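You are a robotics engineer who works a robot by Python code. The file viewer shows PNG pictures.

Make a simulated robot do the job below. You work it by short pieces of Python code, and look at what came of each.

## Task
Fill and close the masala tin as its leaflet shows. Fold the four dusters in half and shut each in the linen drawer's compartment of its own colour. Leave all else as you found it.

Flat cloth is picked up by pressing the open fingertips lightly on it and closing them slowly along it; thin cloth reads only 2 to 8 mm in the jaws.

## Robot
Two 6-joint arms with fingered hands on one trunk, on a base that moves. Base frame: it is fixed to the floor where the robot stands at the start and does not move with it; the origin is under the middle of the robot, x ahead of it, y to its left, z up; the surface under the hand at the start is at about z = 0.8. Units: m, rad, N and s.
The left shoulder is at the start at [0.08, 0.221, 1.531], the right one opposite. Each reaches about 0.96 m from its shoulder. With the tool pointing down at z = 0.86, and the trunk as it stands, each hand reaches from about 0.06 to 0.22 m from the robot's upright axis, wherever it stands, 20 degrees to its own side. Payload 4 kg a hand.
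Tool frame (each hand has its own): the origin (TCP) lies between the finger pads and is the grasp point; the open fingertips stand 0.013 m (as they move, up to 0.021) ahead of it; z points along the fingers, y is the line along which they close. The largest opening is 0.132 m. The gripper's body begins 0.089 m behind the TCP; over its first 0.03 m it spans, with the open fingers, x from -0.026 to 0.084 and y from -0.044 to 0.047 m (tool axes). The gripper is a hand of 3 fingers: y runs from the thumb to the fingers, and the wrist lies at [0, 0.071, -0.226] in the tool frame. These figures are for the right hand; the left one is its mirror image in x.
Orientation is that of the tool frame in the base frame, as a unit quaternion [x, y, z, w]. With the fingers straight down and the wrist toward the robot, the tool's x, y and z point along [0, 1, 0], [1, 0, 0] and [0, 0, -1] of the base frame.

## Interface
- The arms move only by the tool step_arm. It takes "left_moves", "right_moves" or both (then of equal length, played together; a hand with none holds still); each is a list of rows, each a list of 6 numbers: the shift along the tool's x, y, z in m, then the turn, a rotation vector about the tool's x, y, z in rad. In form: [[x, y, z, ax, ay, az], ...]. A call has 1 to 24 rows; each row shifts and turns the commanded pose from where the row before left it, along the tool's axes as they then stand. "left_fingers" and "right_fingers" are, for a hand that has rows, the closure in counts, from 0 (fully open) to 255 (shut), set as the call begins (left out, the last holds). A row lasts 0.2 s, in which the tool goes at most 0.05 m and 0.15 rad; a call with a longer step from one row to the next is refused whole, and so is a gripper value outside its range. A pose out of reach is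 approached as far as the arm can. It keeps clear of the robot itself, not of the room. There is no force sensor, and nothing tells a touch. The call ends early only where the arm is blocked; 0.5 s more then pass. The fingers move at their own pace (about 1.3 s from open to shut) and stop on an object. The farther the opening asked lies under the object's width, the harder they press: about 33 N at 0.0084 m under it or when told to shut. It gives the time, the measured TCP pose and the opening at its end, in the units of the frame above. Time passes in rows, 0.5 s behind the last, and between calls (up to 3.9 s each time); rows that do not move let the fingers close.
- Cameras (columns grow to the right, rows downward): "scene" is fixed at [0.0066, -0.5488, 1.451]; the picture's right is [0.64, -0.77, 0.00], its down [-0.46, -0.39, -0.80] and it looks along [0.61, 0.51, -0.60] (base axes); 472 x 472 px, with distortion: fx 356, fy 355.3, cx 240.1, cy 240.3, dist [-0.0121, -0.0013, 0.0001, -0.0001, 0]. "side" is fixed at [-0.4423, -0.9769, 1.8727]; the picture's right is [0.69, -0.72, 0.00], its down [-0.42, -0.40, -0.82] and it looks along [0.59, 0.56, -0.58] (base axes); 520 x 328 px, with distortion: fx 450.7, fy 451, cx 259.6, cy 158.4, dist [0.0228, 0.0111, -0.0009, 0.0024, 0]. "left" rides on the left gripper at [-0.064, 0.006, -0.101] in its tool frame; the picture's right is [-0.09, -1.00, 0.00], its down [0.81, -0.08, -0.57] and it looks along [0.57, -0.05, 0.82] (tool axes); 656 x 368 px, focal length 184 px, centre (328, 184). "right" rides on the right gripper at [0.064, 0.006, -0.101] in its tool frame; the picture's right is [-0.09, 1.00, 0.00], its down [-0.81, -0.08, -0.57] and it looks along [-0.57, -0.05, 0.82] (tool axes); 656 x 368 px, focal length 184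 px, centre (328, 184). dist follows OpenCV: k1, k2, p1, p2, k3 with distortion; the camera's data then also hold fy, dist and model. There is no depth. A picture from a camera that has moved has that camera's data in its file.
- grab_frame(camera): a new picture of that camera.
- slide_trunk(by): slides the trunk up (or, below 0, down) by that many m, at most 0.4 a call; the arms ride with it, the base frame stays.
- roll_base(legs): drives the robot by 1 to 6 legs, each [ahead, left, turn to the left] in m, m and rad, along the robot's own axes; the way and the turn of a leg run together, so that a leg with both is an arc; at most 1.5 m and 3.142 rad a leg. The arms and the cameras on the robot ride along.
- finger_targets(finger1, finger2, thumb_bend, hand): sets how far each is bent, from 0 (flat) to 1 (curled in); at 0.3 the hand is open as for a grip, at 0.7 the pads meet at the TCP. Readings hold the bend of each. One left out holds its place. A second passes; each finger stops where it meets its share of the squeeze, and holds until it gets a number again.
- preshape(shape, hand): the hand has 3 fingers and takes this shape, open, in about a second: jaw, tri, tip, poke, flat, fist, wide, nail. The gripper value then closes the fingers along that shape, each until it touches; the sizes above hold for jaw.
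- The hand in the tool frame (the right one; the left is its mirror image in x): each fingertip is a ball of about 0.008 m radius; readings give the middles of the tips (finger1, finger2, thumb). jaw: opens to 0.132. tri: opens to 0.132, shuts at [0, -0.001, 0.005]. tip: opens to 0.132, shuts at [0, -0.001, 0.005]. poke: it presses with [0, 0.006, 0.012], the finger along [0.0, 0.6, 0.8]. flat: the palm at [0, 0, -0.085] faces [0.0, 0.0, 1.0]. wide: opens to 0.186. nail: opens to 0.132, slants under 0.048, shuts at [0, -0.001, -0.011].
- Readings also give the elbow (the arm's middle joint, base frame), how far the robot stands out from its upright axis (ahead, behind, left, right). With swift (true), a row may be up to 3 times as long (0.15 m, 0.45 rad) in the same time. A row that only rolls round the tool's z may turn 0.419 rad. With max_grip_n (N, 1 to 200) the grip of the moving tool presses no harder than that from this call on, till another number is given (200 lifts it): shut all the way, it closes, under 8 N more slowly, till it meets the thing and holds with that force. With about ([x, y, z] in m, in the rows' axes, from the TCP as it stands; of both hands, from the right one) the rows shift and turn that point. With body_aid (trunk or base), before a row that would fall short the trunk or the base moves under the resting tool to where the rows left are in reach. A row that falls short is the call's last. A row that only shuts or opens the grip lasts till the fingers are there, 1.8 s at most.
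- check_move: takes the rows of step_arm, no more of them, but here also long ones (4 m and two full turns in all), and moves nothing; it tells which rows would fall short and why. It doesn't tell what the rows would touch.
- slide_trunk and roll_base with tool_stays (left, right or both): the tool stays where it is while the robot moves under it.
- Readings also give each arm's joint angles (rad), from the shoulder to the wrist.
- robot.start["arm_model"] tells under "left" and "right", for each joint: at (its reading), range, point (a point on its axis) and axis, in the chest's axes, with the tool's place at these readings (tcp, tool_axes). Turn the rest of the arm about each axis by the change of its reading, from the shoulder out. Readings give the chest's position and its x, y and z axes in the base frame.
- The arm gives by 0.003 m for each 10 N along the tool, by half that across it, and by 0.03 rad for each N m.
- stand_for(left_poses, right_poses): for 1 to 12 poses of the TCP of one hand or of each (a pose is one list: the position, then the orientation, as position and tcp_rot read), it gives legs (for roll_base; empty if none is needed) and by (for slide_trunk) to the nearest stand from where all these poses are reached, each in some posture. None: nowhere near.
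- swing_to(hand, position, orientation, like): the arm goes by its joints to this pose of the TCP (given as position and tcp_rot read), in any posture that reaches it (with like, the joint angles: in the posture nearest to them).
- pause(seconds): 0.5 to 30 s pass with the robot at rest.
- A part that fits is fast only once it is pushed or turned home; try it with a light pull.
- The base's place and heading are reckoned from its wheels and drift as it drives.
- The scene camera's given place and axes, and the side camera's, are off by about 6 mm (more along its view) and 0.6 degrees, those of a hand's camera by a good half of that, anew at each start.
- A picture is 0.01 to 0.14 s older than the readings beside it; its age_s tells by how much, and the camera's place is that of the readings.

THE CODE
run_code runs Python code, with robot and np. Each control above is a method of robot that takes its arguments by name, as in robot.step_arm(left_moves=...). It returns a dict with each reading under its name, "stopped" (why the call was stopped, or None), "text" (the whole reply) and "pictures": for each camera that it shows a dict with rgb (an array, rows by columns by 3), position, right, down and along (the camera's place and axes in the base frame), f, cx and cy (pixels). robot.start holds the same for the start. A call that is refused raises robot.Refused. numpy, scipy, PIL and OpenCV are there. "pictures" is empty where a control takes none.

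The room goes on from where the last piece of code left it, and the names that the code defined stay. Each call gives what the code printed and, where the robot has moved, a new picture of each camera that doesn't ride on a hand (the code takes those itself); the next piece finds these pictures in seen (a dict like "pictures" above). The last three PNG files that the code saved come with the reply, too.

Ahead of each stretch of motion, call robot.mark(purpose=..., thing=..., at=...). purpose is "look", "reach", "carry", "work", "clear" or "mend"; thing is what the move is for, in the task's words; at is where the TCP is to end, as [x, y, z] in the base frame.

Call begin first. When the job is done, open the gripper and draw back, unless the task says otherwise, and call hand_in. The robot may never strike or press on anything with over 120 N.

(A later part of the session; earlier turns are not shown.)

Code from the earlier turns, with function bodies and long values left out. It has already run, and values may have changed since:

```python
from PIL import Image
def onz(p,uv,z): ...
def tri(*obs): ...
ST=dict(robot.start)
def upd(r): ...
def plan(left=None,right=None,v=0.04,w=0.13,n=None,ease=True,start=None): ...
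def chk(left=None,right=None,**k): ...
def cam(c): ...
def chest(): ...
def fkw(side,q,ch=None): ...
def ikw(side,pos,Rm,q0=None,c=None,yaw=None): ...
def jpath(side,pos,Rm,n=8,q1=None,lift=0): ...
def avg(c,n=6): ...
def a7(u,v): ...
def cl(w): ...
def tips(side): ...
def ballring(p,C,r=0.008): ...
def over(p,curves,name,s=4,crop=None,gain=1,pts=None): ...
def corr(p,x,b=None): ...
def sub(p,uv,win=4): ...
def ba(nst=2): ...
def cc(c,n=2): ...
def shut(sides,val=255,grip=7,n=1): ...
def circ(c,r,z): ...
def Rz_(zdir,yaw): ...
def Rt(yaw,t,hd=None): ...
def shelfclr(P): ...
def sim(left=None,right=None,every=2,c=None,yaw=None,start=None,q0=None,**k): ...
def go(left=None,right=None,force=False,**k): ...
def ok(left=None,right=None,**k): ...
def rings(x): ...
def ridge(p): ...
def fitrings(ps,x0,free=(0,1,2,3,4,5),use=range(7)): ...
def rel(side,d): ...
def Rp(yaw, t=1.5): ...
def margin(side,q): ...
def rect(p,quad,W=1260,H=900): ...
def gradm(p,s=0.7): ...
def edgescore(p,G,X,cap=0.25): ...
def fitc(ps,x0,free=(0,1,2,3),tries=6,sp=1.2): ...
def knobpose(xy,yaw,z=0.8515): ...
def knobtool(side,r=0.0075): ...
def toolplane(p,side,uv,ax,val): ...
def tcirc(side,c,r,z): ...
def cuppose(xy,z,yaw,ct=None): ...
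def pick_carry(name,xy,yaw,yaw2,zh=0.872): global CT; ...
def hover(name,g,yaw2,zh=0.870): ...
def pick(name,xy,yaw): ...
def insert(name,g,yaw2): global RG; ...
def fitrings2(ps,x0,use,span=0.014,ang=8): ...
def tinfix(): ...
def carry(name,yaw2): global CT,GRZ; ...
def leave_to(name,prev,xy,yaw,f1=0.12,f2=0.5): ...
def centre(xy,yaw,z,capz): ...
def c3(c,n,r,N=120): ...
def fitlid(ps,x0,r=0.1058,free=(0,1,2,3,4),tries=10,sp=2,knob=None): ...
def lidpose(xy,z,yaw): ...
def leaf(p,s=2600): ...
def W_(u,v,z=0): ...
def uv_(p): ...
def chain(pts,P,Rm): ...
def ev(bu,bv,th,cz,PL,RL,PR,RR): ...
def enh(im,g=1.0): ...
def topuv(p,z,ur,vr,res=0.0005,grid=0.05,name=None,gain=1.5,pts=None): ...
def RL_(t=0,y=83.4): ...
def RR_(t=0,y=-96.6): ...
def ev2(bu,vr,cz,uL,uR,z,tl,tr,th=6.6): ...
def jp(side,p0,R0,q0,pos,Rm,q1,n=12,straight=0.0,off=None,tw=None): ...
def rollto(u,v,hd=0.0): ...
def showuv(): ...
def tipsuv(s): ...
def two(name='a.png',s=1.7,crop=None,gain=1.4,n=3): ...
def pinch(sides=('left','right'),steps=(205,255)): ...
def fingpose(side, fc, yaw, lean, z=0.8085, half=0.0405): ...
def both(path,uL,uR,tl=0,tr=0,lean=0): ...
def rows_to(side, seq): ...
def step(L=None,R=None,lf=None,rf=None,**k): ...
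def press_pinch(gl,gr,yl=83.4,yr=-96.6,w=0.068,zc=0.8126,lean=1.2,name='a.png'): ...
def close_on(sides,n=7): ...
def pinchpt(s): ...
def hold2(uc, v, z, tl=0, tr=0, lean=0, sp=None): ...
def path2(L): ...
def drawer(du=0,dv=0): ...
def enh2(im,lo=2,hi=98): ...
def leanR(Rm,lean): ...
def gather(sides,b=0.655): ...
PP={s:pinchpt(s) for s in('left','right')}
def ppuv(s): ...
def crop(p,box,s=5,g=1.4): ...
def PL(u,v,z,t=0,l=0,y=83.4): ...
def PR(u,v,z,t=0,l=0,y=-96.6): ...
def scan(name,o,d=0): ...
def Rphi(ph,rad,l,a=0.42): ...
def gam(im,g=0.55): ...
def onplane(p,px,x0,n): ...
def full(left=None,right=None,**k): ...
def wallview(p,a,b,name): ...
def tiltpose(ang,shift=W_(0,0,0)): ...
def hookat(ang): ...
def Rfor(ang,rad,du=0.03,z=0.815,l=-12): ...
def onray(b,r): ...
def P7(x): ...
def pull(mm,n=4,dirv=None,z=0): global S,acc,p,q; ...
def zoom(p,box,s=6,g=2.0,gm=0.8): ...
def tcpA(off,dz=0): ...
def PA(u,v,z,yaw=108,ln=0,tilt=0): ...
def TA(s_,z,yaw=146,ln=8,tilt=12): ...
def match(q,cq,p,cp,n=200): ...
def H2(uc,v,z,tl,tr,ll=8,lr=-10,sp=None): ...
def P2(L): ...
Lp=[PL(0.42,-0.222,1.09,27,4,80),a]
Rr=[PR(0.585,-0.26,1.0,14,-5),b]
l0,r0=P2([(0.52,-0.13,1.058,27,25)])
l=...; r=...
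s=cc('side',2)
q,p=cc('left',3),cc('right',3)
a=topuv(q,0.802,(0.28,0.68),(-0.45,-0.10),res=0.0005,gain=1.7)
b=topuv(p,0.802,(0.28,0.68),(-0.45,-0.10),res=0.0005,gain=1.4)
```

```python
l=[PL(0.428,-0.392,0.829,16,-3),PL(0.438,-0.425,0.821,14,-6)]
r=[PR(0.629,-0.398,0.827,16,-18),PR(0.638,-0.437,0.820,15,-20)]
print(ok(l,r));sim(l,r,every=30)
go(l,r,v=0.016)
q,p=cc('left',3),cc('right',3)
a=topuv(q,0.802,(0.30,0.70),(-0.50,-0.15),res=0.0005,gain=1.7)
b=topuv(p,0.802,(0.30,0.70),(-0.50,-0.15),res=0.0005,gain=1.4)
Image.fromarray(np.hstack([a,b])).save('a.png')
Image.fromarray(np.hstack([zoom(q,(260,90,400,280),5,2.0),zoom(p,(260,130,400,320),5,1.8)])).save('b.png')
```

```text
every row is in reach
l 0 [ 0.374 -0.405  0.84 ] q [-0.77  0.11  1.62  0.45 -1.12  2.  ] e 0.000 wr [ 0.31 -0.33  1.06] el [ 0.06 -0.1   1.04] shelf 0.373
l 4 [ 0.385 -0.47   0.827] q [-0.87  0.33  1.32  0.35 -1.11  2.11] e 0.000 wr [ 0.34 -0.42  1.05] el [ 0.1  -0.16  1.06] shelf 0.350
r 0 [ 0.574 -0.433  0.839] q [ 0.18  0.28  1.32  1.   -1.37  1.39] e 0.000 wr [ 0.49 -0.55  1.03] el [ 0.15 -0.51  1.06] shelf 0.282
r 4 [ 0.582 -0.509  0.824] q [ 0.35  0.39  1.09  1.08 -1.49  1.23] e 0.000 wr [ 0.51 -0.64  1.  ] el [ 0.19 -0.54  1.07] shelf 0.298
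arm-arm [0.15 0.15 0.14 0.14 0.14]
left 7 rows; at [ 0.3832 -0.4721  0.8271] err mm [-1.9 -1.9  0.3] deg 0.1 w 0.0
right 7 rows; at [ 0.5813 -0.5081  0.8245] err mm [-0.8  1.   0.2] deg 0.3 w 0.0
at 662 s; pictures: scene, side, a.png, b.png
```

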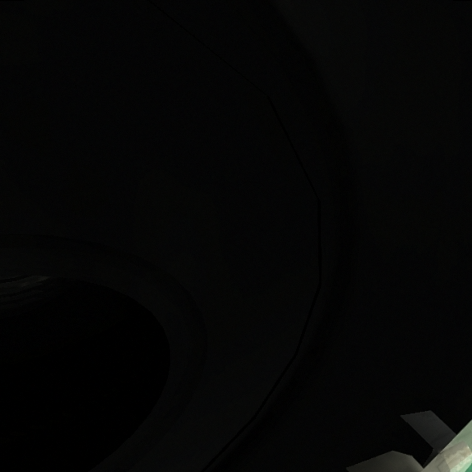

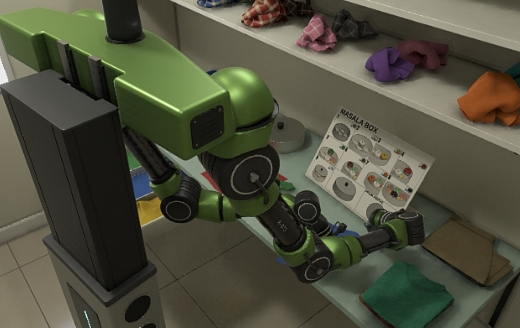

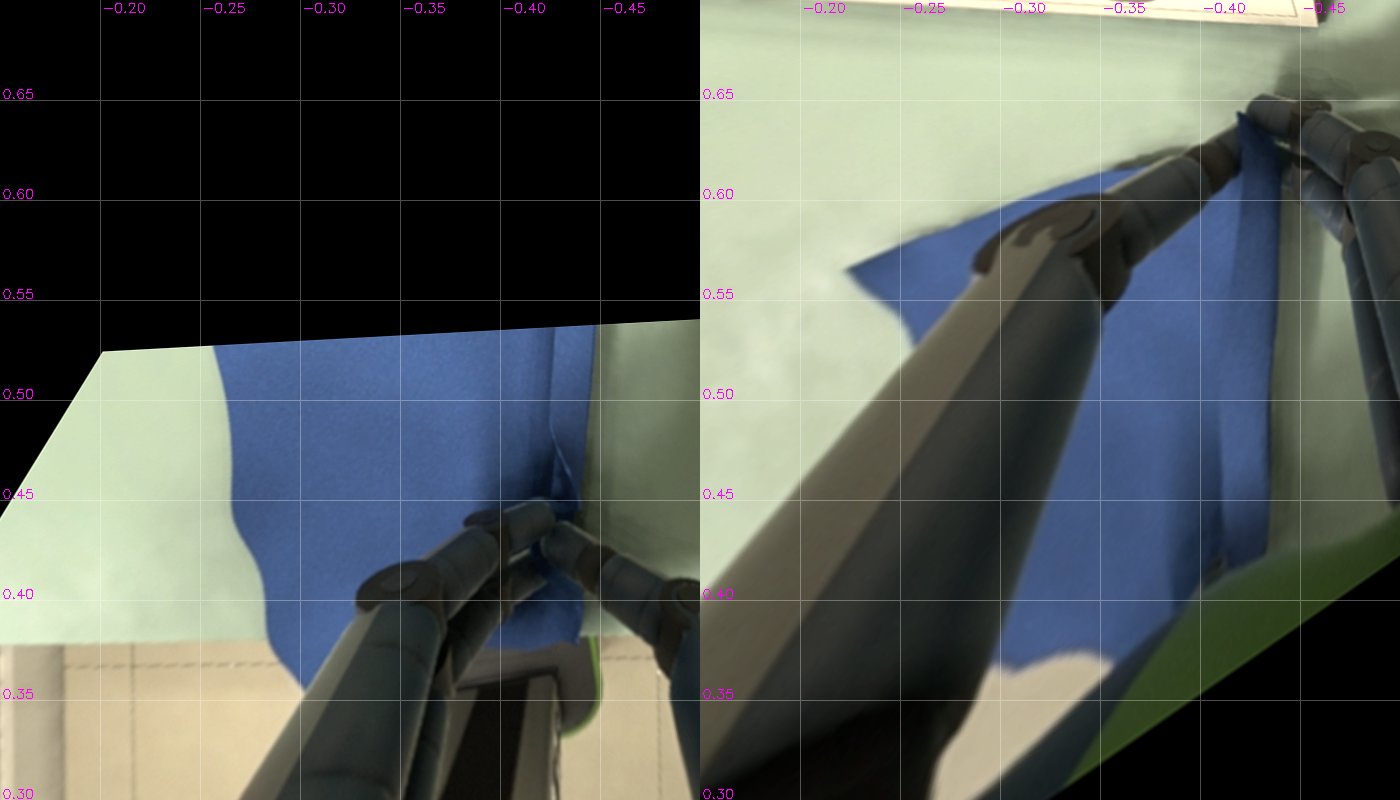

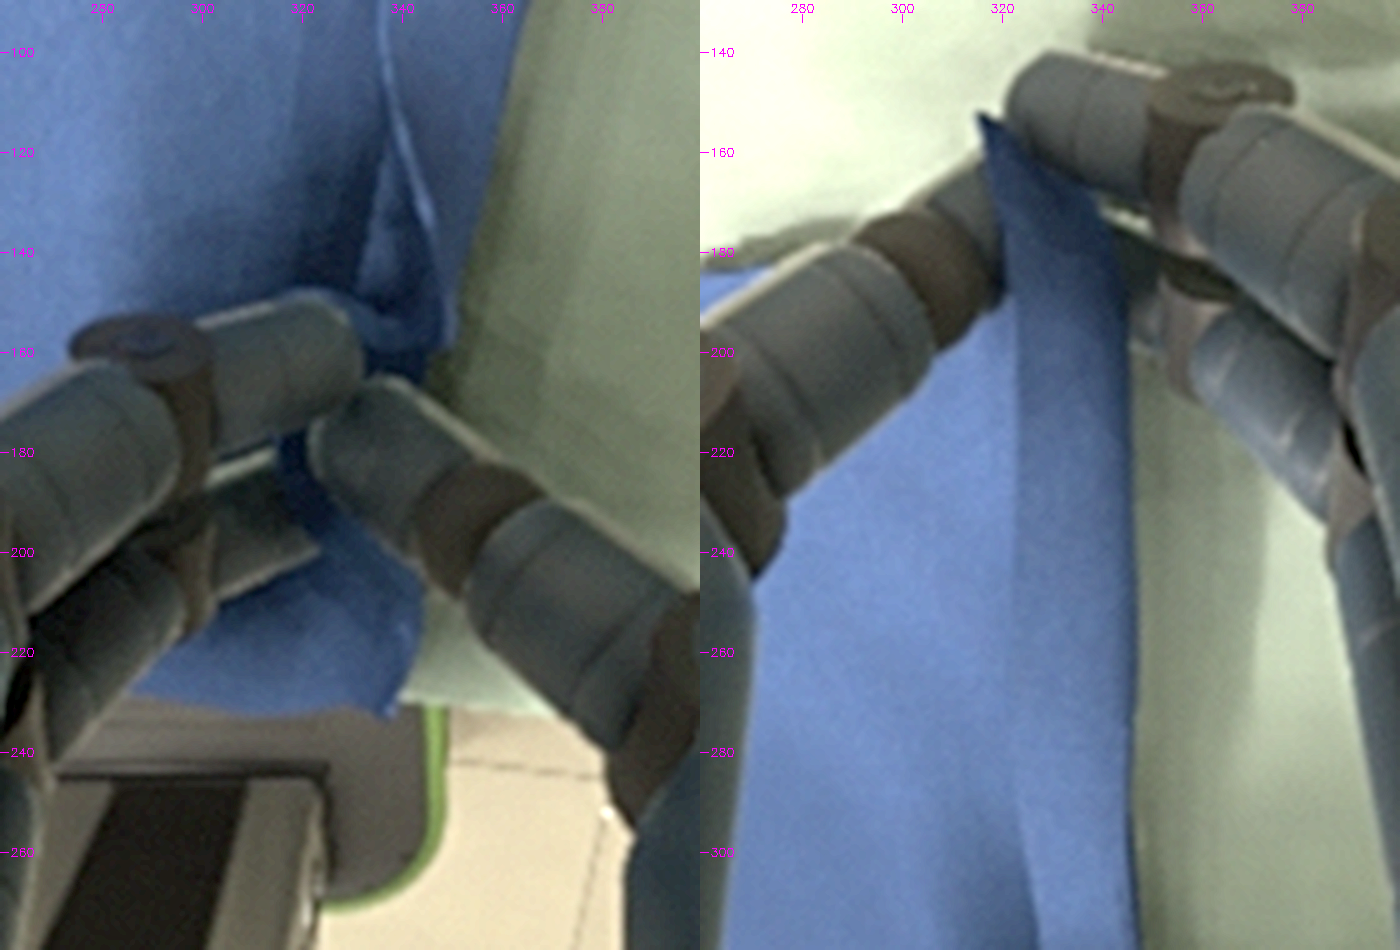

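```python
l=[PL(0.438,-0.428,0.822,14,-6),PL(0.436,-0.436,0.824,14,-6),PL(0.434,-0.452,0.826,14,-6),PL(0.432,-0.468,0.84,14,-4),PL(0.432,-0.468,0.87,14,0)]
r=[PR(0.638,-0.440,0.820,15,-20),PR(0.638,-0.447,0.821,15,-20),PR(0.638,-0.462,0.824,15,-20),PR(0.636,-0.478,0.84,15,-20),PR(0.634,-0.478,0.87,15,-18)]
print(ok(l,r));sim(l,r,every=30)
robot.mark(purpose='clear',thing='blue duster',at=[float(x) for x in W_(0.62,-0.35,0.93)])
go(l,r,lf=cl(0.04),rf=cl(0.04),v=0.011)
l=[(W_(0.43,-0.41,0.91),leanR(RL_(10),4)),(W_(0.42,-0.34,0.925),leanR(RL_(8),4))]
r=[(W_(0.62,-0.42,0.915),leanR(RR_(12),-12)),(W_(0.605,-0.35,0.93),leanR(RR_(8),-6))]
print(ok(l,r))
go(l,r,lf=cl(0.068),rf=cl(0.068),v=0.03)
q,p=two(n=3,gain=1.5)
a=topuv(q,0.802,(0.30,0.70),(-0.53,-0.18),res=0.0005,gain=1.7)
b=topuv(p,0.802,(0.30,0.70),(-0.53,-0.18),res=0.0005,gain=1.4)
Image.fromarray(np.hstack([a,b])).save('b.png')
```

```text
every row is in reach
l 0 [ 0.383 -0.472  0.827] q [-0.88  0.33  1.31  0.35 -1.11  2.12] e 0.000 wr [ 0.33 -0.42  1.05] el [ 0.1  -0.16  1.06] shelf 0.351
l 4 [ 0.374 -0.512  0.876] q [-0.91  0.36  1.4   0.4  -1.13  2.18] e 0.000 wr [ 0.33 -0.44  1.09] el [ 0.1  -0.17  1.07] shelf 0.326
r 0 [ 0.581 -0.508  0.824] q [ 0.35  0.38  1.1   1.07 -1.49  1.23] e 0.000 wr [ 0.51 -0.64  1.01] el [ 0.18 -0.54  1.07] shelf 0.297
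r 4 [ 0.573 -0.549  0.874] q [ 0.42  0.38  1.26  1.04 -1.63  1.33] e 0.000 wr [ 0.5  -0.68  1.06] el [ 0.18 -0.55  1.07] shelf 0.245
arm-arm [0.14 0.13 0.13 0.12 0.12]
left 9 rows; at [ 0.3728 -0.5105  0.8745] err mm [-1.5  1.2 -1. ] deg 0.3 w 0.0412
right 9 rows; at [ 0.5753 -0.5501  0.8731] err mm [ 1.9 -0.9 -1.2] deg 0.4 w 0.0425
every row is in reach
left 7 rows; at [ 0.3799 -0.3835  0.9255] err mm [1.8 2.5 0.5] deg 0.5 w 0.0677
right 7 rows; at [ 0.5595 -0.4171  0.93  ] err mm [-1.3  0.1  0. ] deg 0.3 w 0.0678
at 666 s; pictures: scene, side, a.png, b.png
```

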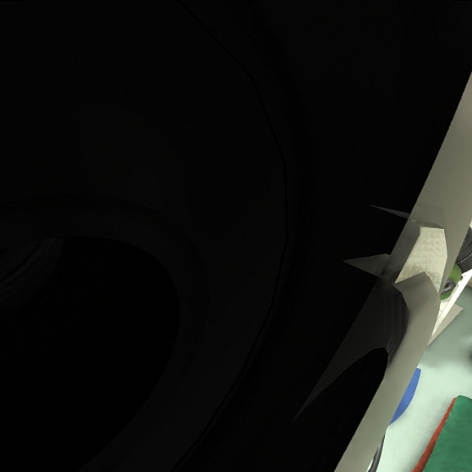

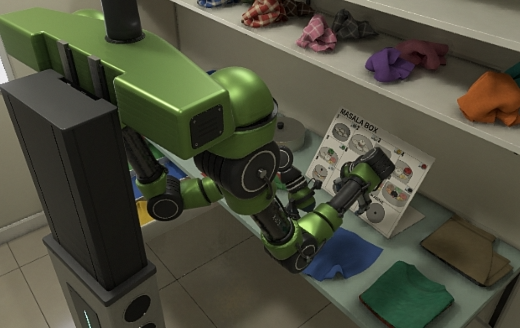

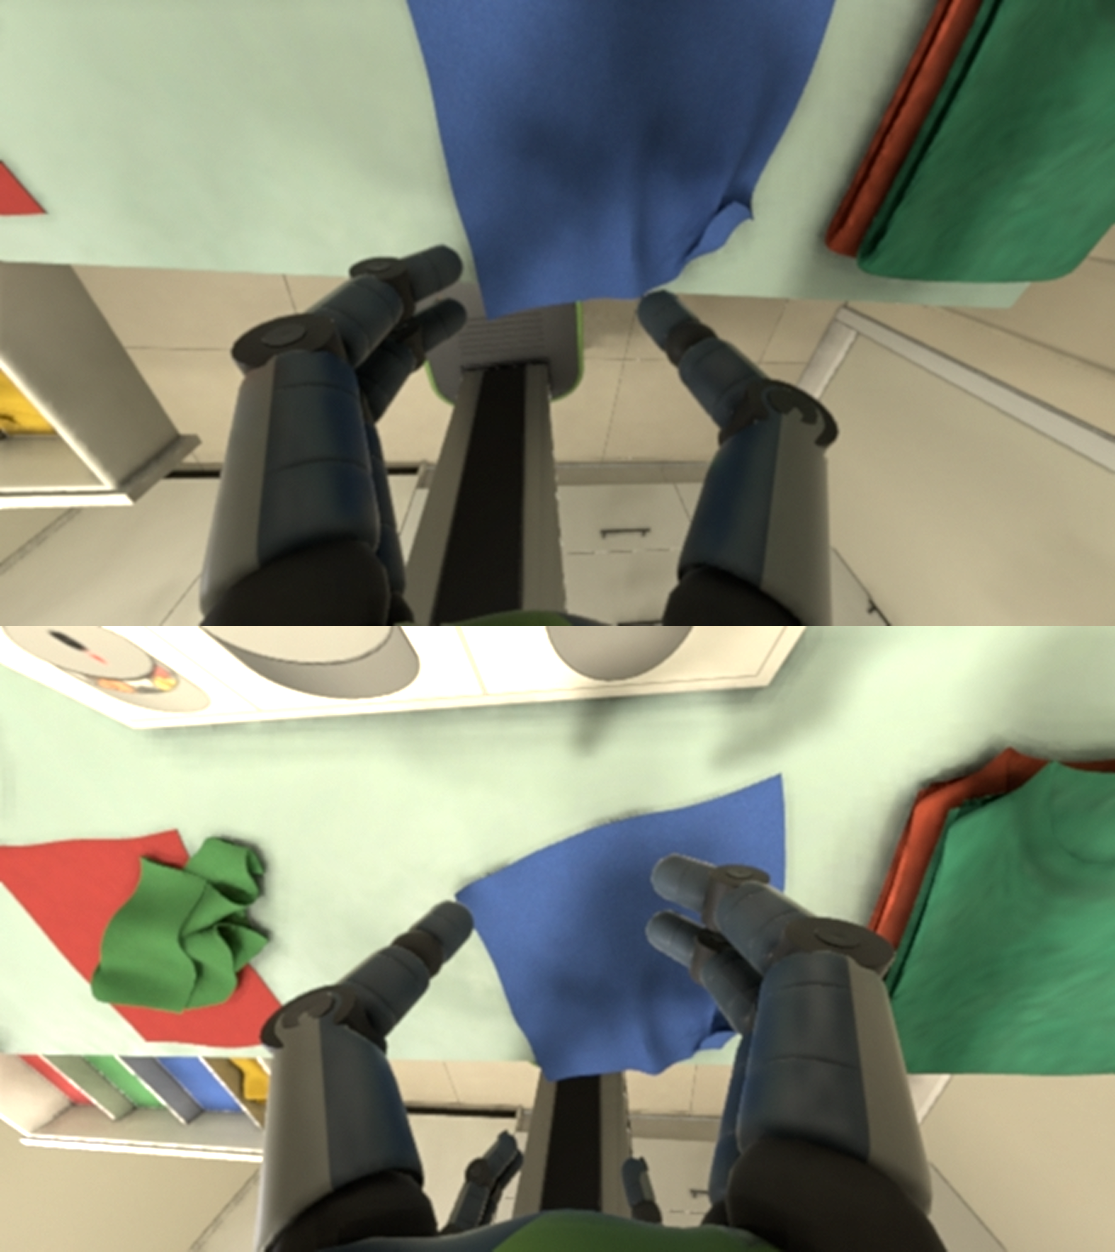

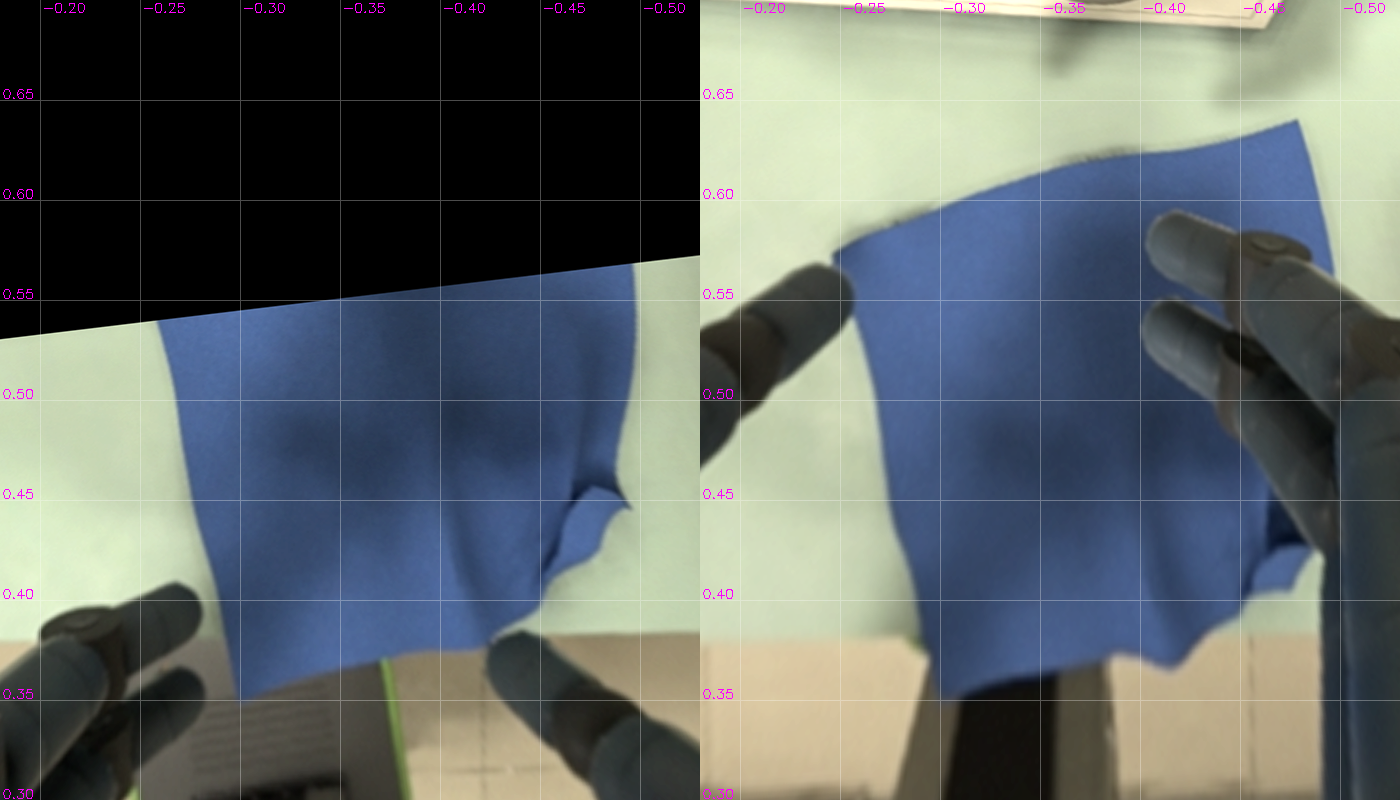

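```python
q,p=cc('left',8),cc('right',6);s=cc('side',8);sc=cc('scene',6)
Image.fromarray(np.hstack([zoom(q,(365,90,465,190),8,2.4),zoom(p,(360,200,460,300),8,2.0)])).save('a.png')
Image.fromarray(zoom(s,(290,215,400,300),10,1.7)).save('b.png')
```

```text
at 666 s; pictures: a.png, b.png
```

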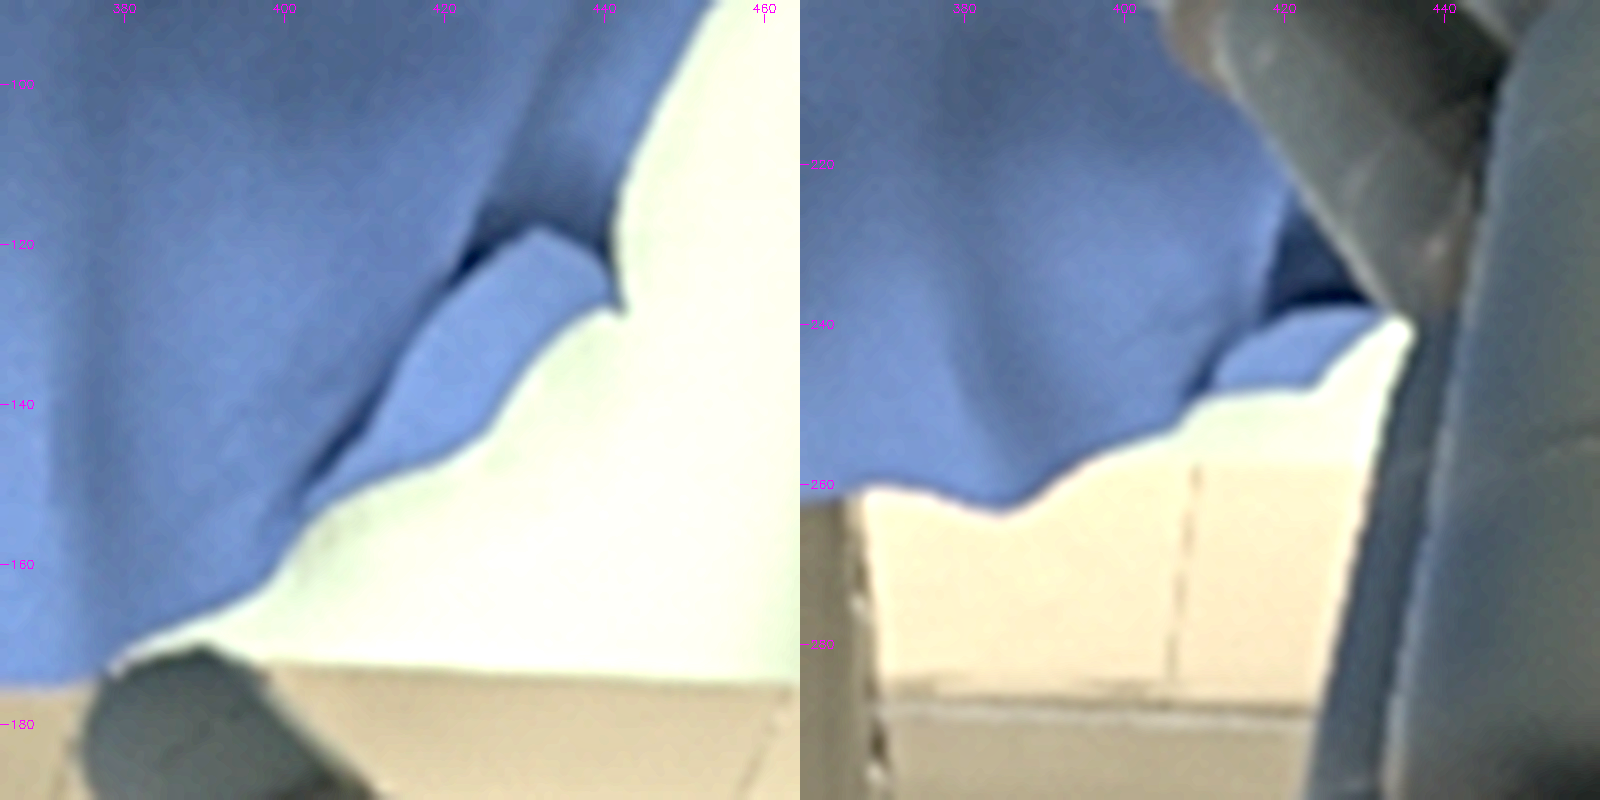

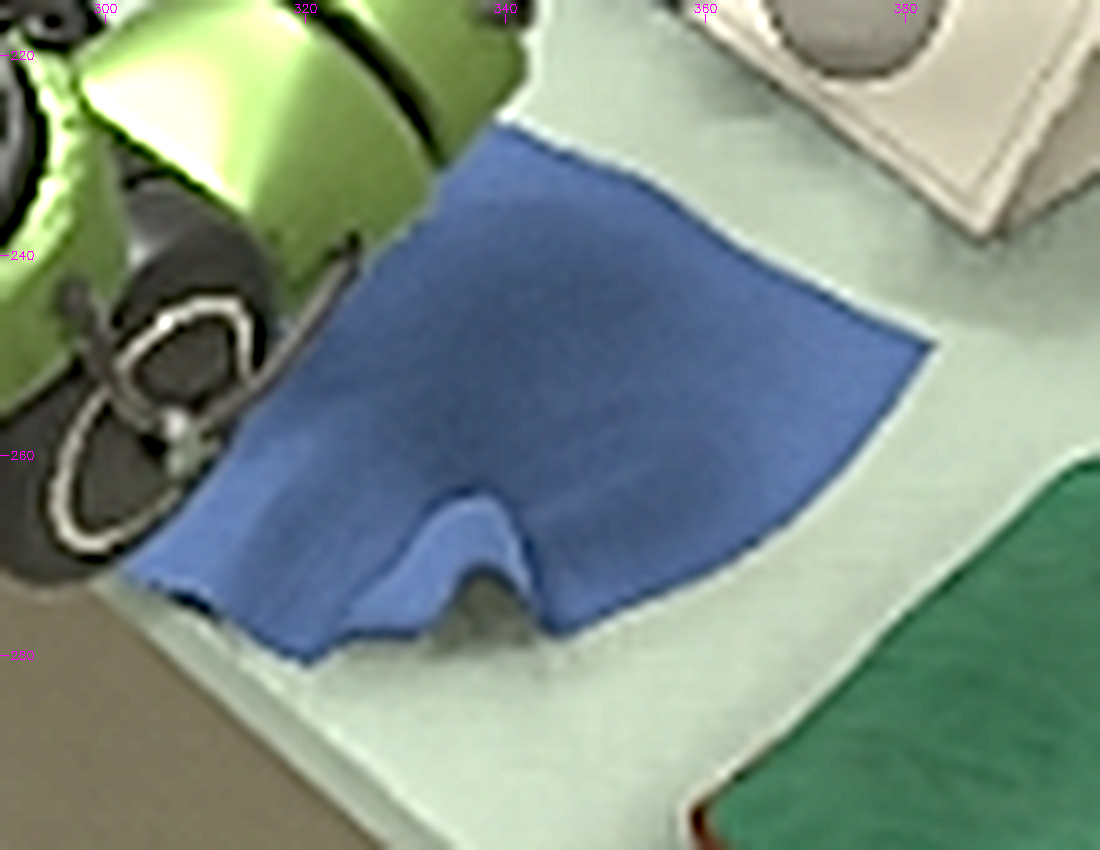

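```python
print([k for k in ST if 'chest' in k],ST.get('chest'))
def hem(p,pts,z=0.802): return np.array([uv_(onz(p,np.array(x,float),z))[:2] for x in pts])
Image.fromarray(np.vstack([zoom(q,(220,0,520,210),4,1.9),zoom(p,(240,70,540,280),4,1.6)])).save('a.png')
gl,gr=np.array([0.409,-0.410]),np.array([0.585,-0.368])
L=[(W_(*gl,0.826),Rp(96.6,0.7))];R=[(W_(*gr,0.826),Rp(-83.4,0.7))]
print(ok(L,R));sim(L,R,every=30)
```

```text
['chest position', 'chest axes'] None
every row is in reach
l 0 [ 0.38  -0.384  0.926] q [-0.65  0.18  1.78  0.6  -1.46  2.1 ] e 0.000 wr [ 0.36 -0.3   1.14] el [ 0.08 -0.11  1.05] shelf 0.288
l 5 [ 0.359 -0.454  0.826] q [-0.81  0.3   1.36  0.46 -1.14  2.37] e 0.000 wr [ 0.35 -0.39  1.05] el [ 0.1  -0.15  1.06] shelf 0.342
r 0 [ 0.56  -0.417  0.93 ] q [ 0.08  0.35  1.56  0.78 -1.64  1.78] e 0.000 wr [ 0.52 -0.51  1.15] el [ 0.18 -0.49  1.07] shelf 0.164
r 5 [ 0.539 -0.433  0.826] q [ 0.07  0.41  1.19  0.68 -1.68  1.49] e 0.000 wr [ 0.55 -0.5   1.05] el [ 0.2  -0.49  1.08] shelf 0.247
arm-arm [0.14 0.13 0.12 0.11 0.1  0.09]
at 666 s; pictures: scene, side, a.png
```

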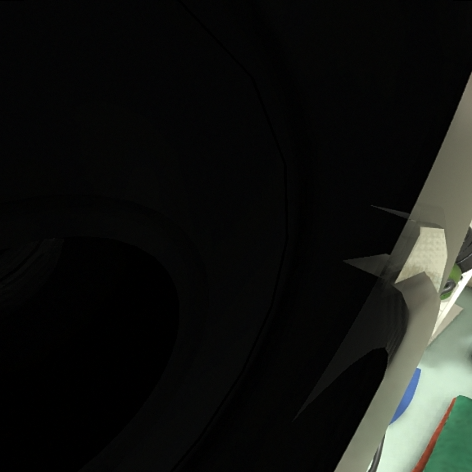

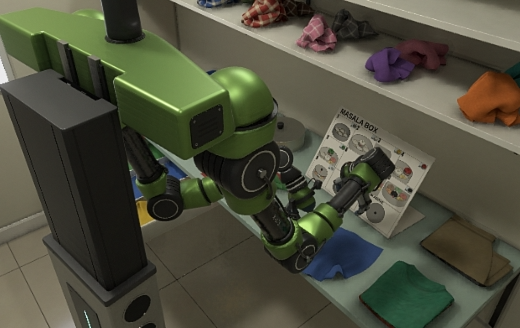

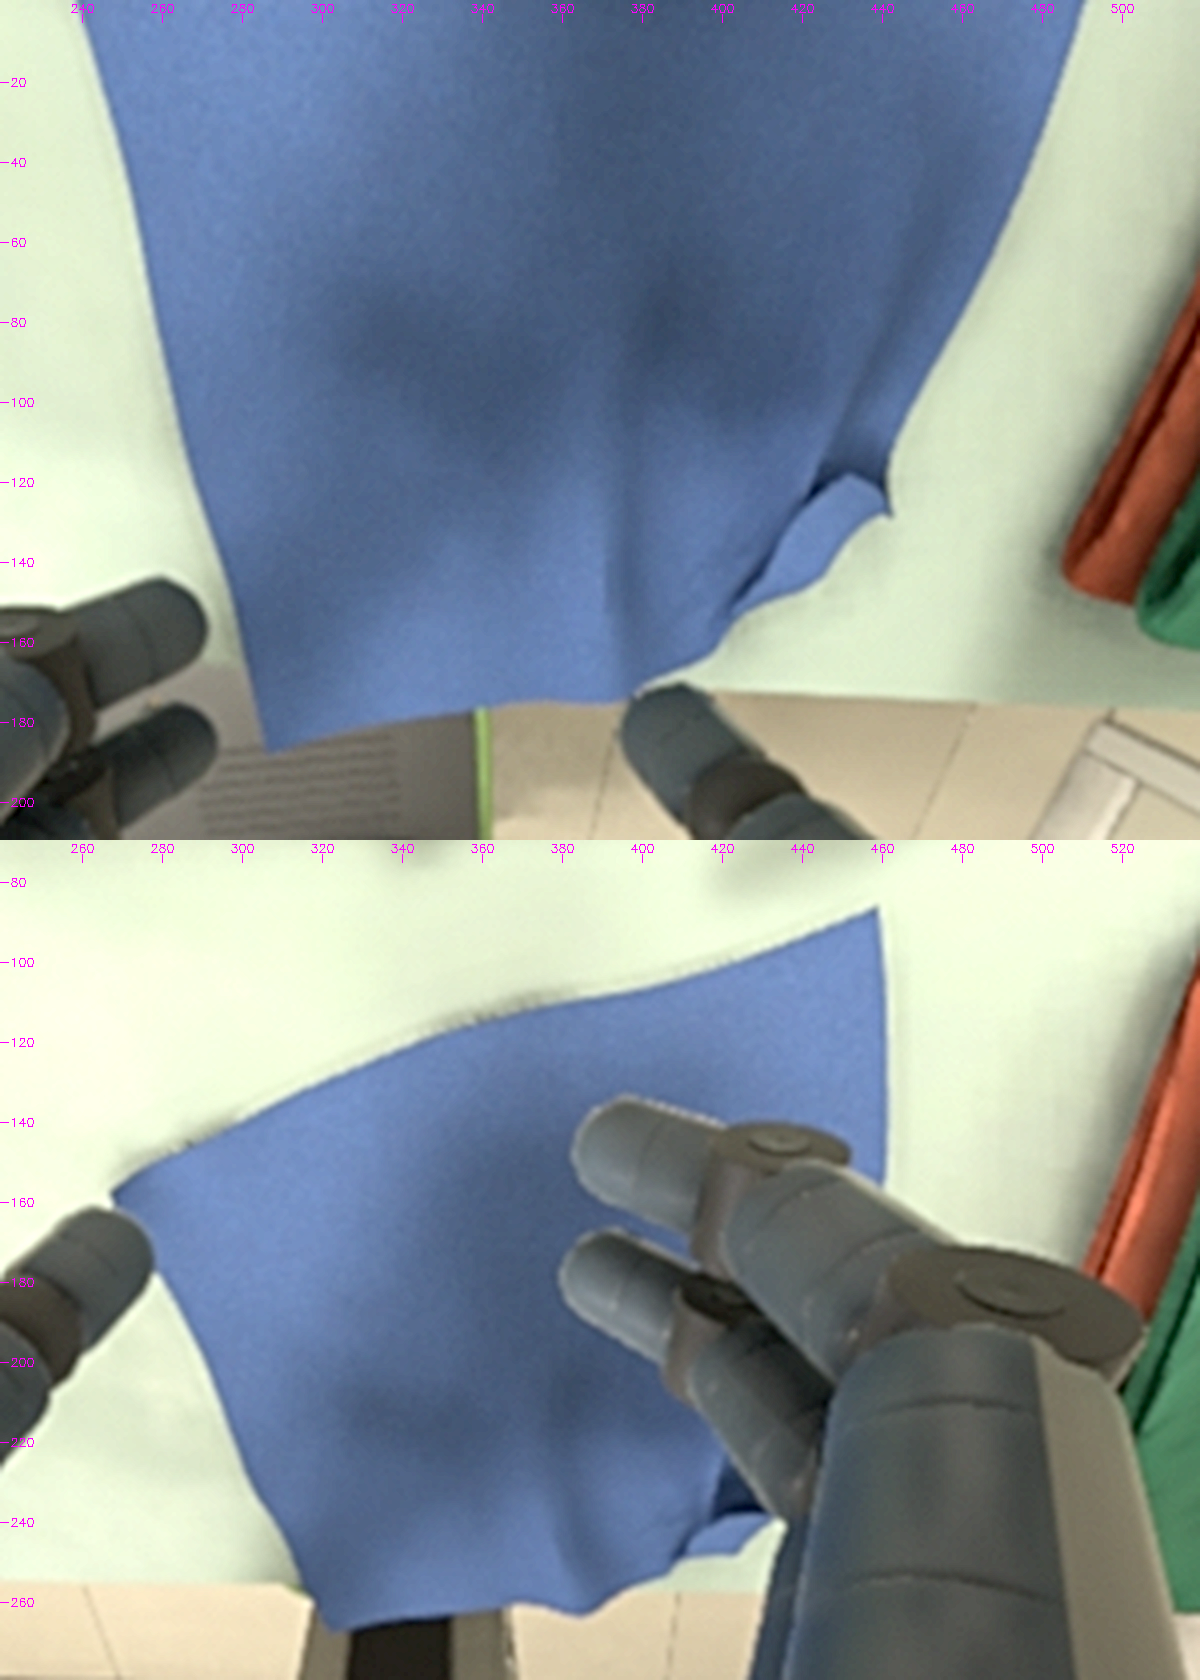

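```python
for k,(a,b) in {'top':((431.5,118),(338,264.5)),'P1':((442,129),(345.5,278)),'P2':((425,144),(332,277.5)),'archlow':((437,128),(337.5,271)),'P3':((402,153),(324,277)),'P4':((398,162),(320.5,281))}.items():
    X,e=tri((q,np.array(a,float)),(s,np.array(b,float)));print(k,uv_(X),e)
for k,(a,b) in {'top':((431.5,118),(424,238)),'P2':((425,144),(424,248)),'P3':((402,153),(409,249)),'P4':((398,162),(407,253)),'ruck':((376,175),(385,264)),'NL':((287,187),(321,267))}.items():
    X,e=tri((q,np.array(a,float)),(p,np.array(b,float)));print(k,uv_(X),e)
print(ST['chest position'],ST['robot x, y, heading'])
```

```text
top [ 0.4542 -0.4575  0.8239] [array([-5.1,  3.9]), array([ 1.9, -0.5])]
P1 [ 0.4441 -0.4936  0.8019] [array([-1.2,  0.9]), array([ 0.5, -0.1])]
P2 [ 0.4191 -0.4713  0.804 ] [array([-6. ,  4.2]), array([ 2.8, -0.5])]
archlow [ 0.4415 -0.471   0.817 ] [array([-6.8,  5. ]), array([ 2.7, -0.7])]
P3 [ 0.4046 -0.45    0.796 ] [array([-3.9,  2.7]), array([ 2. , -0.1])]
P4 [ 0.3894 -0.451   0.79  ] [array([-3.7,  2.5]), array([ 2., -0.])]
top [ 0.4593 -0.4564  0.8348] [array([1.3, 0.4]), array([-1. , -0.5])]
P2 [ 0.4295 -0.4647  0.8245] [array([0.4, 0.2]), array([-0.4, -0.2])]
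P3 [ 0.4123 -0.4484  0.8101] [array([1. , 0.4]), array([-0.9, -0.5])]
P4 [ 0.3986 -0.4481  0.8061] [array([0.7, 0.3]), array([-0.6, -0.3])]
ruck [ 0.3844 -0.4139  0.8191] [array([-1.2, -0.6]), array([1. , 0.6])]
NL [ 0.35  -0.299  0.801] [array([-0.6, -0.1]), array([0.5, 0.1])]
[-0.0686, -0.2702, 1.4067] [-0.0742, -0.2674, 0.043]
at 666 s; pictures: none, as the robot has not moved
```

```python
print('pile',uv_(onz(q,np.array([830,245])/1.7,0.81)),uv_(onz(q,np.array([890,120])/1.7,0.81)))
robot.mark(purpose='reach',thing='blue duster (curled corner)',at=[float(x) for x in W_(0.495,-0.455,0.82)])
x,y,t=ST['robot x, y, heading'];d=W_(-0.045,-0.424)[:2]-[x,y];c_,s_=np.cos(t),np.sin(t)
r=upd(robot.roll_base(legs=[[float(c_*d[0]+s_*d[1]),float(-s_*d[0]+c_*d[1]),0.0]],tool_stays='left'))
print(r['stopped'],uv_(ST['robot x, y, heading'][:2]),ST['robot x, y, heading']);showuv()
q,p=cc('left',4),cc('right',4)
Image.fromarray(np.vstack([zoom(q,(220,0,520,210),4,1.9),zoom(p,(130,70,430,280),4,1.6)])).save('a.png')
a=topuv(q,0.802,(0.32,0.68),(-0.58,-0.22),res=0.0005,gain=1.7)
b=topuv(p,0.802,(0.32,0.68),(-0.58,-0.22),res=0.0005,gain=1.4)
Image.fromarray(np.hstack([a,b])).save('b.png')
```

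```text
pile [ 0.4329 -0.5597  0.81  ] [ 0.515  -0.5583  0.81  ]
None [-0.0421 -0.4265] [-0.0908, -0.4188, 0.045]
left uv [ 0.421  -0.3351  0.9246] yaw 83.7 z [ 0.14 -0.08 -0.99] w 0.0677 q [-0.31  0.07  1.94  0.74 -1.68  1.88]
right uv [ 0.6035 -0.4961  0.9306] yaw -96.6 z [ 0.15  0.08 -0.98] w 0.0678 q [ 0.08  0.35  1.57  0.78 -1.65  1.78]
at 670 s; pictures: scene, side, a.png, b.png
```

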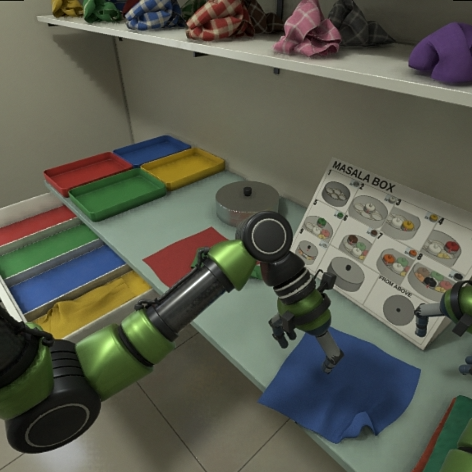

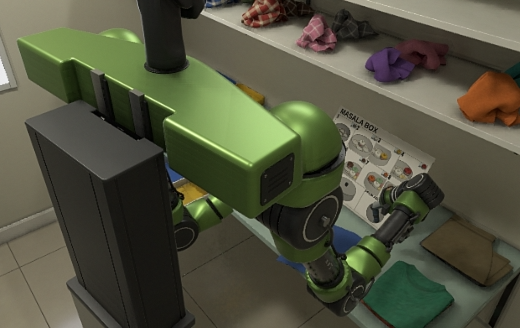

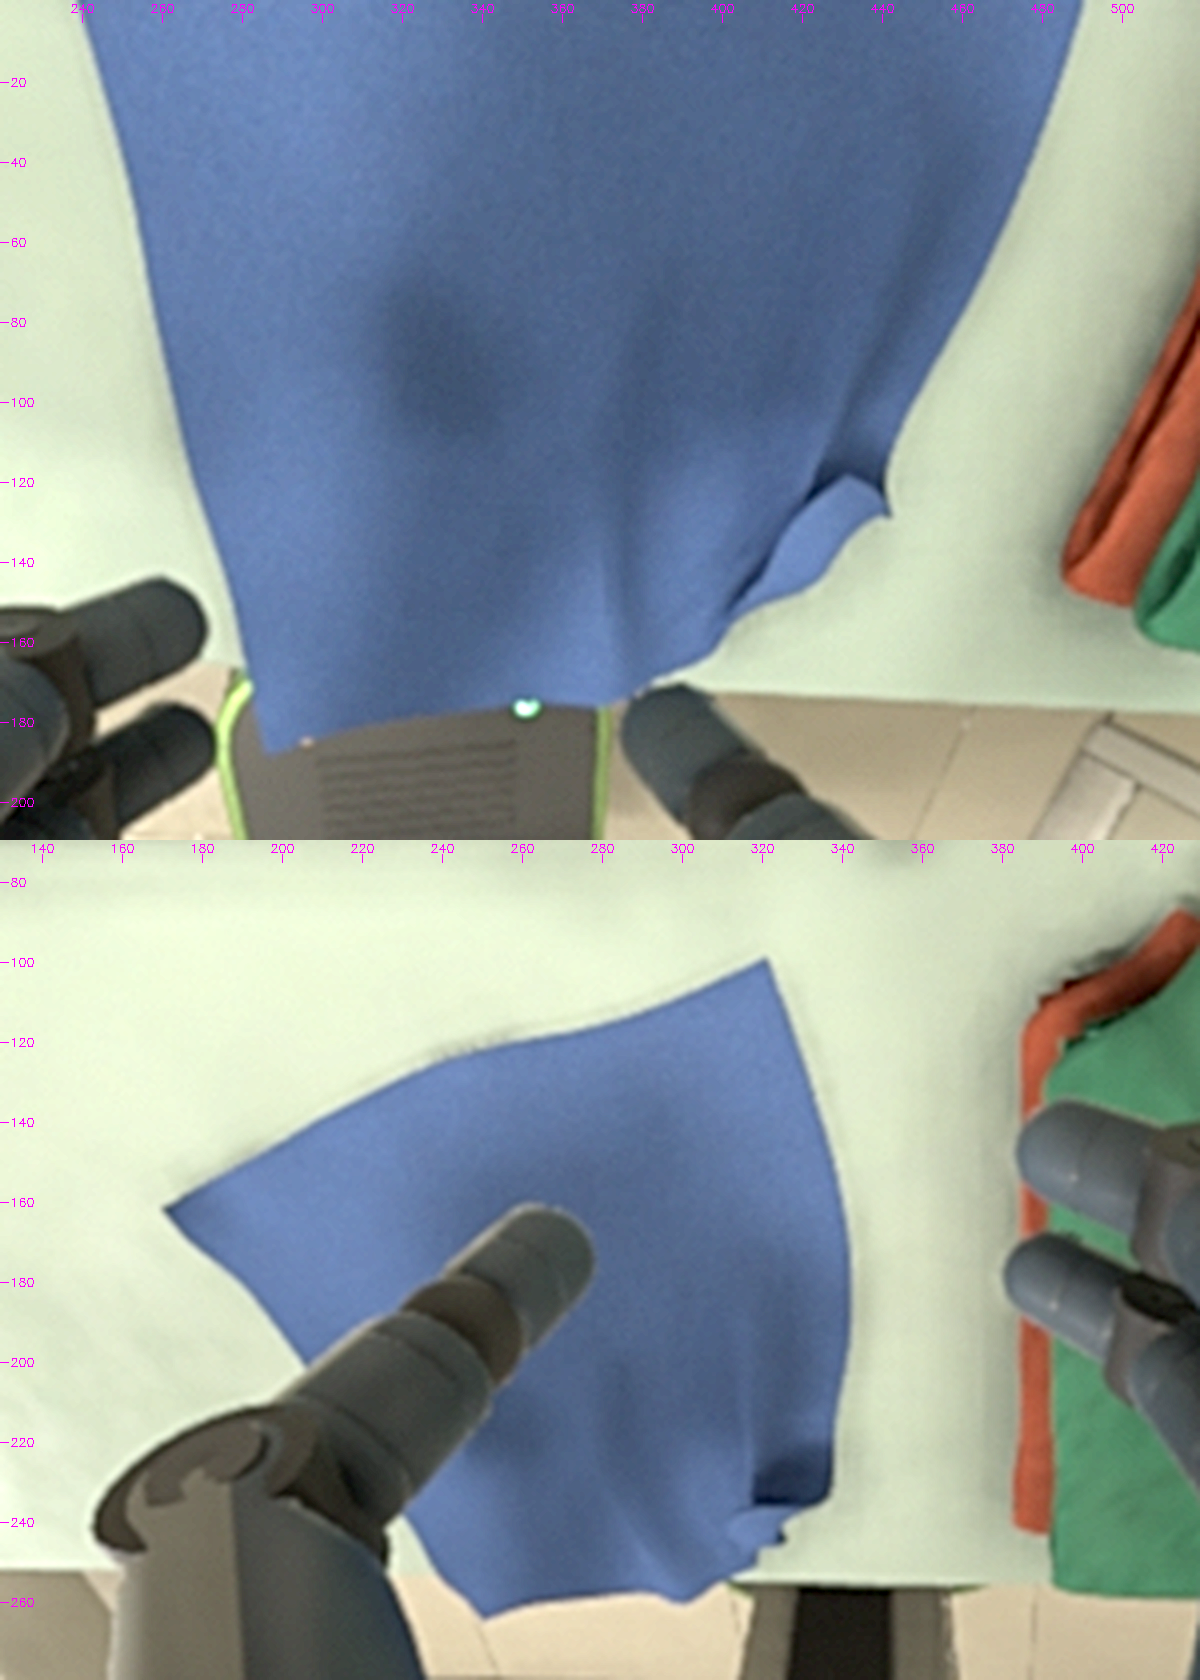

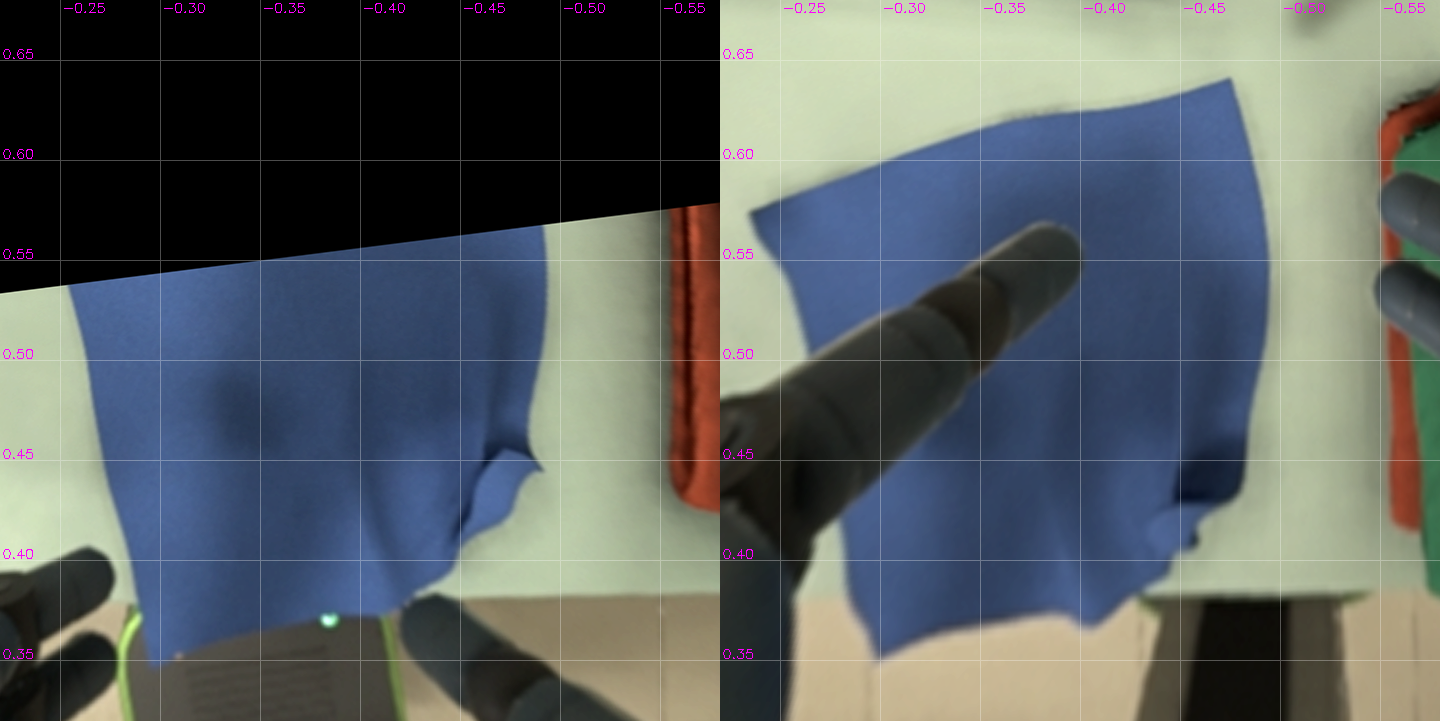

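```python
sc=cc('scene',8);p=cc('right',8)
Image.fromarray(np.hstack([zoom(sc,(320,395,395,455),10,1.9),zoom(p,(285,210,360,270),10,2.0)])).save('a.png')
```

```text
at 670 s; pictures: a.png
```

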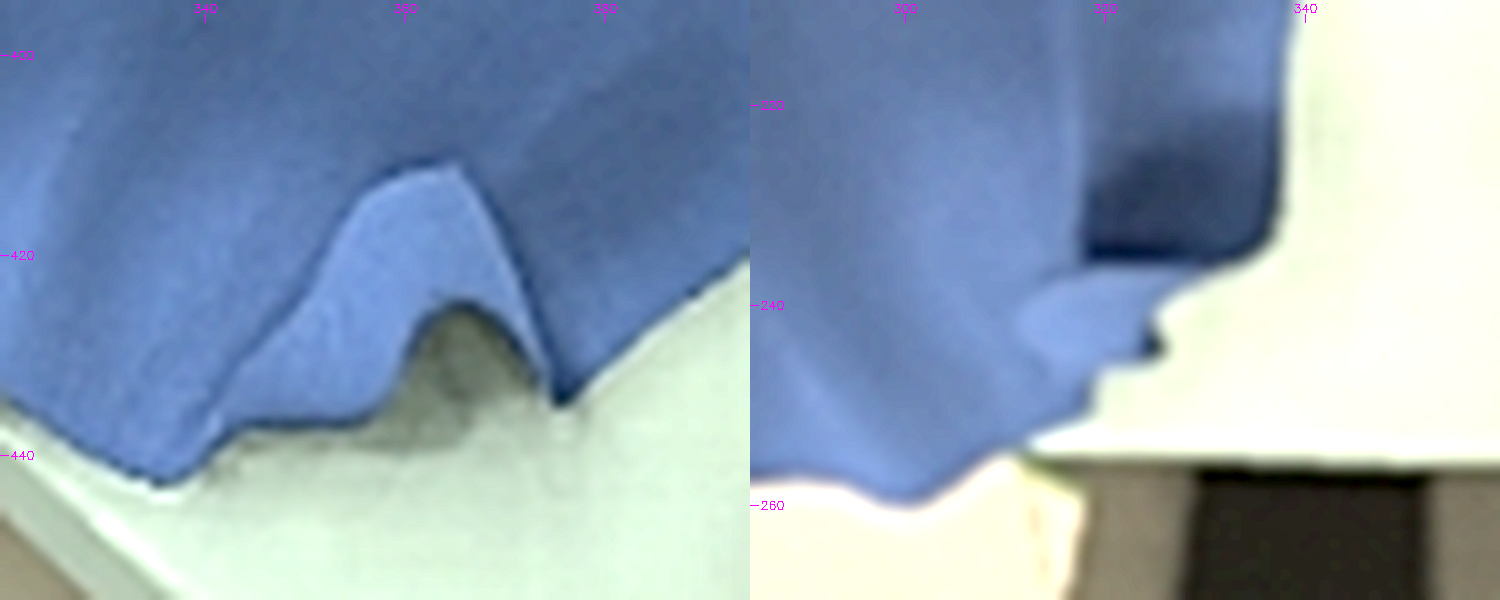

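```python
PP['right']=np.array([0,0,0.005]);PP['left']=np.array([0,0,0.005])
L=[(W_(0.43,-0.332,0.87),Rp(85,0.7)),(W_(0.435,-0.33,0.826),Rp(85,0.7))]
R=[PR(0.535,-0.462,0.875,3,-6),PR(0.494,-0.447,0.825,0,-6)]
R2=[PR(0.492,-0.447,0.8135,0,-6)]
R3=[PR(0.45,-0.470,0.8135,0,-6),PR(0.408,-0.505,0.8125,0,-6),PR(0.402,-0.512,0.83,0,-6)]
print(ok(L,R));sim(L,R+R2+R3,every=30)
go(L,R,lf=cl(0.04),rf=cl(0.003),v=0.025)
go([(W_(0.435,-0.33,0.8138),Rp(85,0.7))],R2,v=0.012,n=2)
print(tipsuv('left').round(4),tipsuv('right').round(4))
robot.mark(purpose='mend',thing='blue duster (curled corner)',at=[float(x) for x in R3[1][0]])
go(None,R3,v=0.013)
q,p=cc('left',2),cc('right',2);sc=cc('scene',4)
Image.fromarray(np.vstack([over(q,[],None,1.7,None,1.5),over(p,[],None,1.7,None,1.5)])).save('a.png')
Image.fromarray(zoom(sc,(250,320,440,470),6,1.7)).save('b.png')
```

```text
every row is in reach
l 0 [ 0.38  -0.381  0.925] q [-0.3   0.07  1.93  0.74 -1.68  1.87] e 0.000 wr [ 0.36 -0.29  1.14] el [ 0.04 -0.21  1.04] shelf 0.289
l 9 [ 0.394 -0.378  0.826] q [-0.32  0.15  1.56  0.68 -1.57  1.8 ] e 0.000 wr [ 0.4  -0.31  1.05] el [ 0.07 -0.22  1.04] shelf 0.316
r 0 [ 0.542 -0.562  0.931] q [ 0.08  0.35  1.56  0.78 -1.64  1.78] e 0.000 wr [ 0.5  -0.65  1.15] el [ 0.17 -0.64  1.07] shelf 0.163
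r 9 [ 0.34  -0.555  0.835] q [ 0.09 -0.14  1.88  0.8  -1.64  1.75] e 0.000 wr [ 0.33 -0.65  1.05] el [-0.01 -0.64  1.03] shelf 0.336
arm-arm [0.26 0.24 0.21 0.18 0.16 0.15 0.15 0.17 0.19 0.2 ]
left 8 rows; at [ 0.3953 -0.3783  0.8254] err mm [ 1.1 -0.5 -0.6] deg 0.1 w 0.0399
right 8 rows; at [ 0.44   -0.5013  0.8302] err mm [0.7 0.  0.2] deg 0.4 w 0.0029
left 2 rows; at [ 0.3934 -0.3784  0.8159] err mm [-0.8 -0.6  2.1] deg 0.1 w 0.0399
right 2 rows; at [ 0.4367 -0.5004  0.8182] err mm [-0.6  0.7 -0.3] deg 0.3 w 0.0031
[[ 0.445  -0.3022  0.8114]
 [ 0.4215 -0.3029  0.8107]
 [ 0.4351 -0.3589  0.8108]] [[ 0.5038 -0.455   0.8125]
 [ 0.4793 -0.4568  0.8113]
 [ 0.4922 -0.4371  0.8153]]
right 11 rows; at [ 0.3406 -0.5553  0.8353] err mm [0.2 0.  0.3] deg 0.4 w 0.0031
at 677 s; pictures: scene, side, a.png, b.png
```

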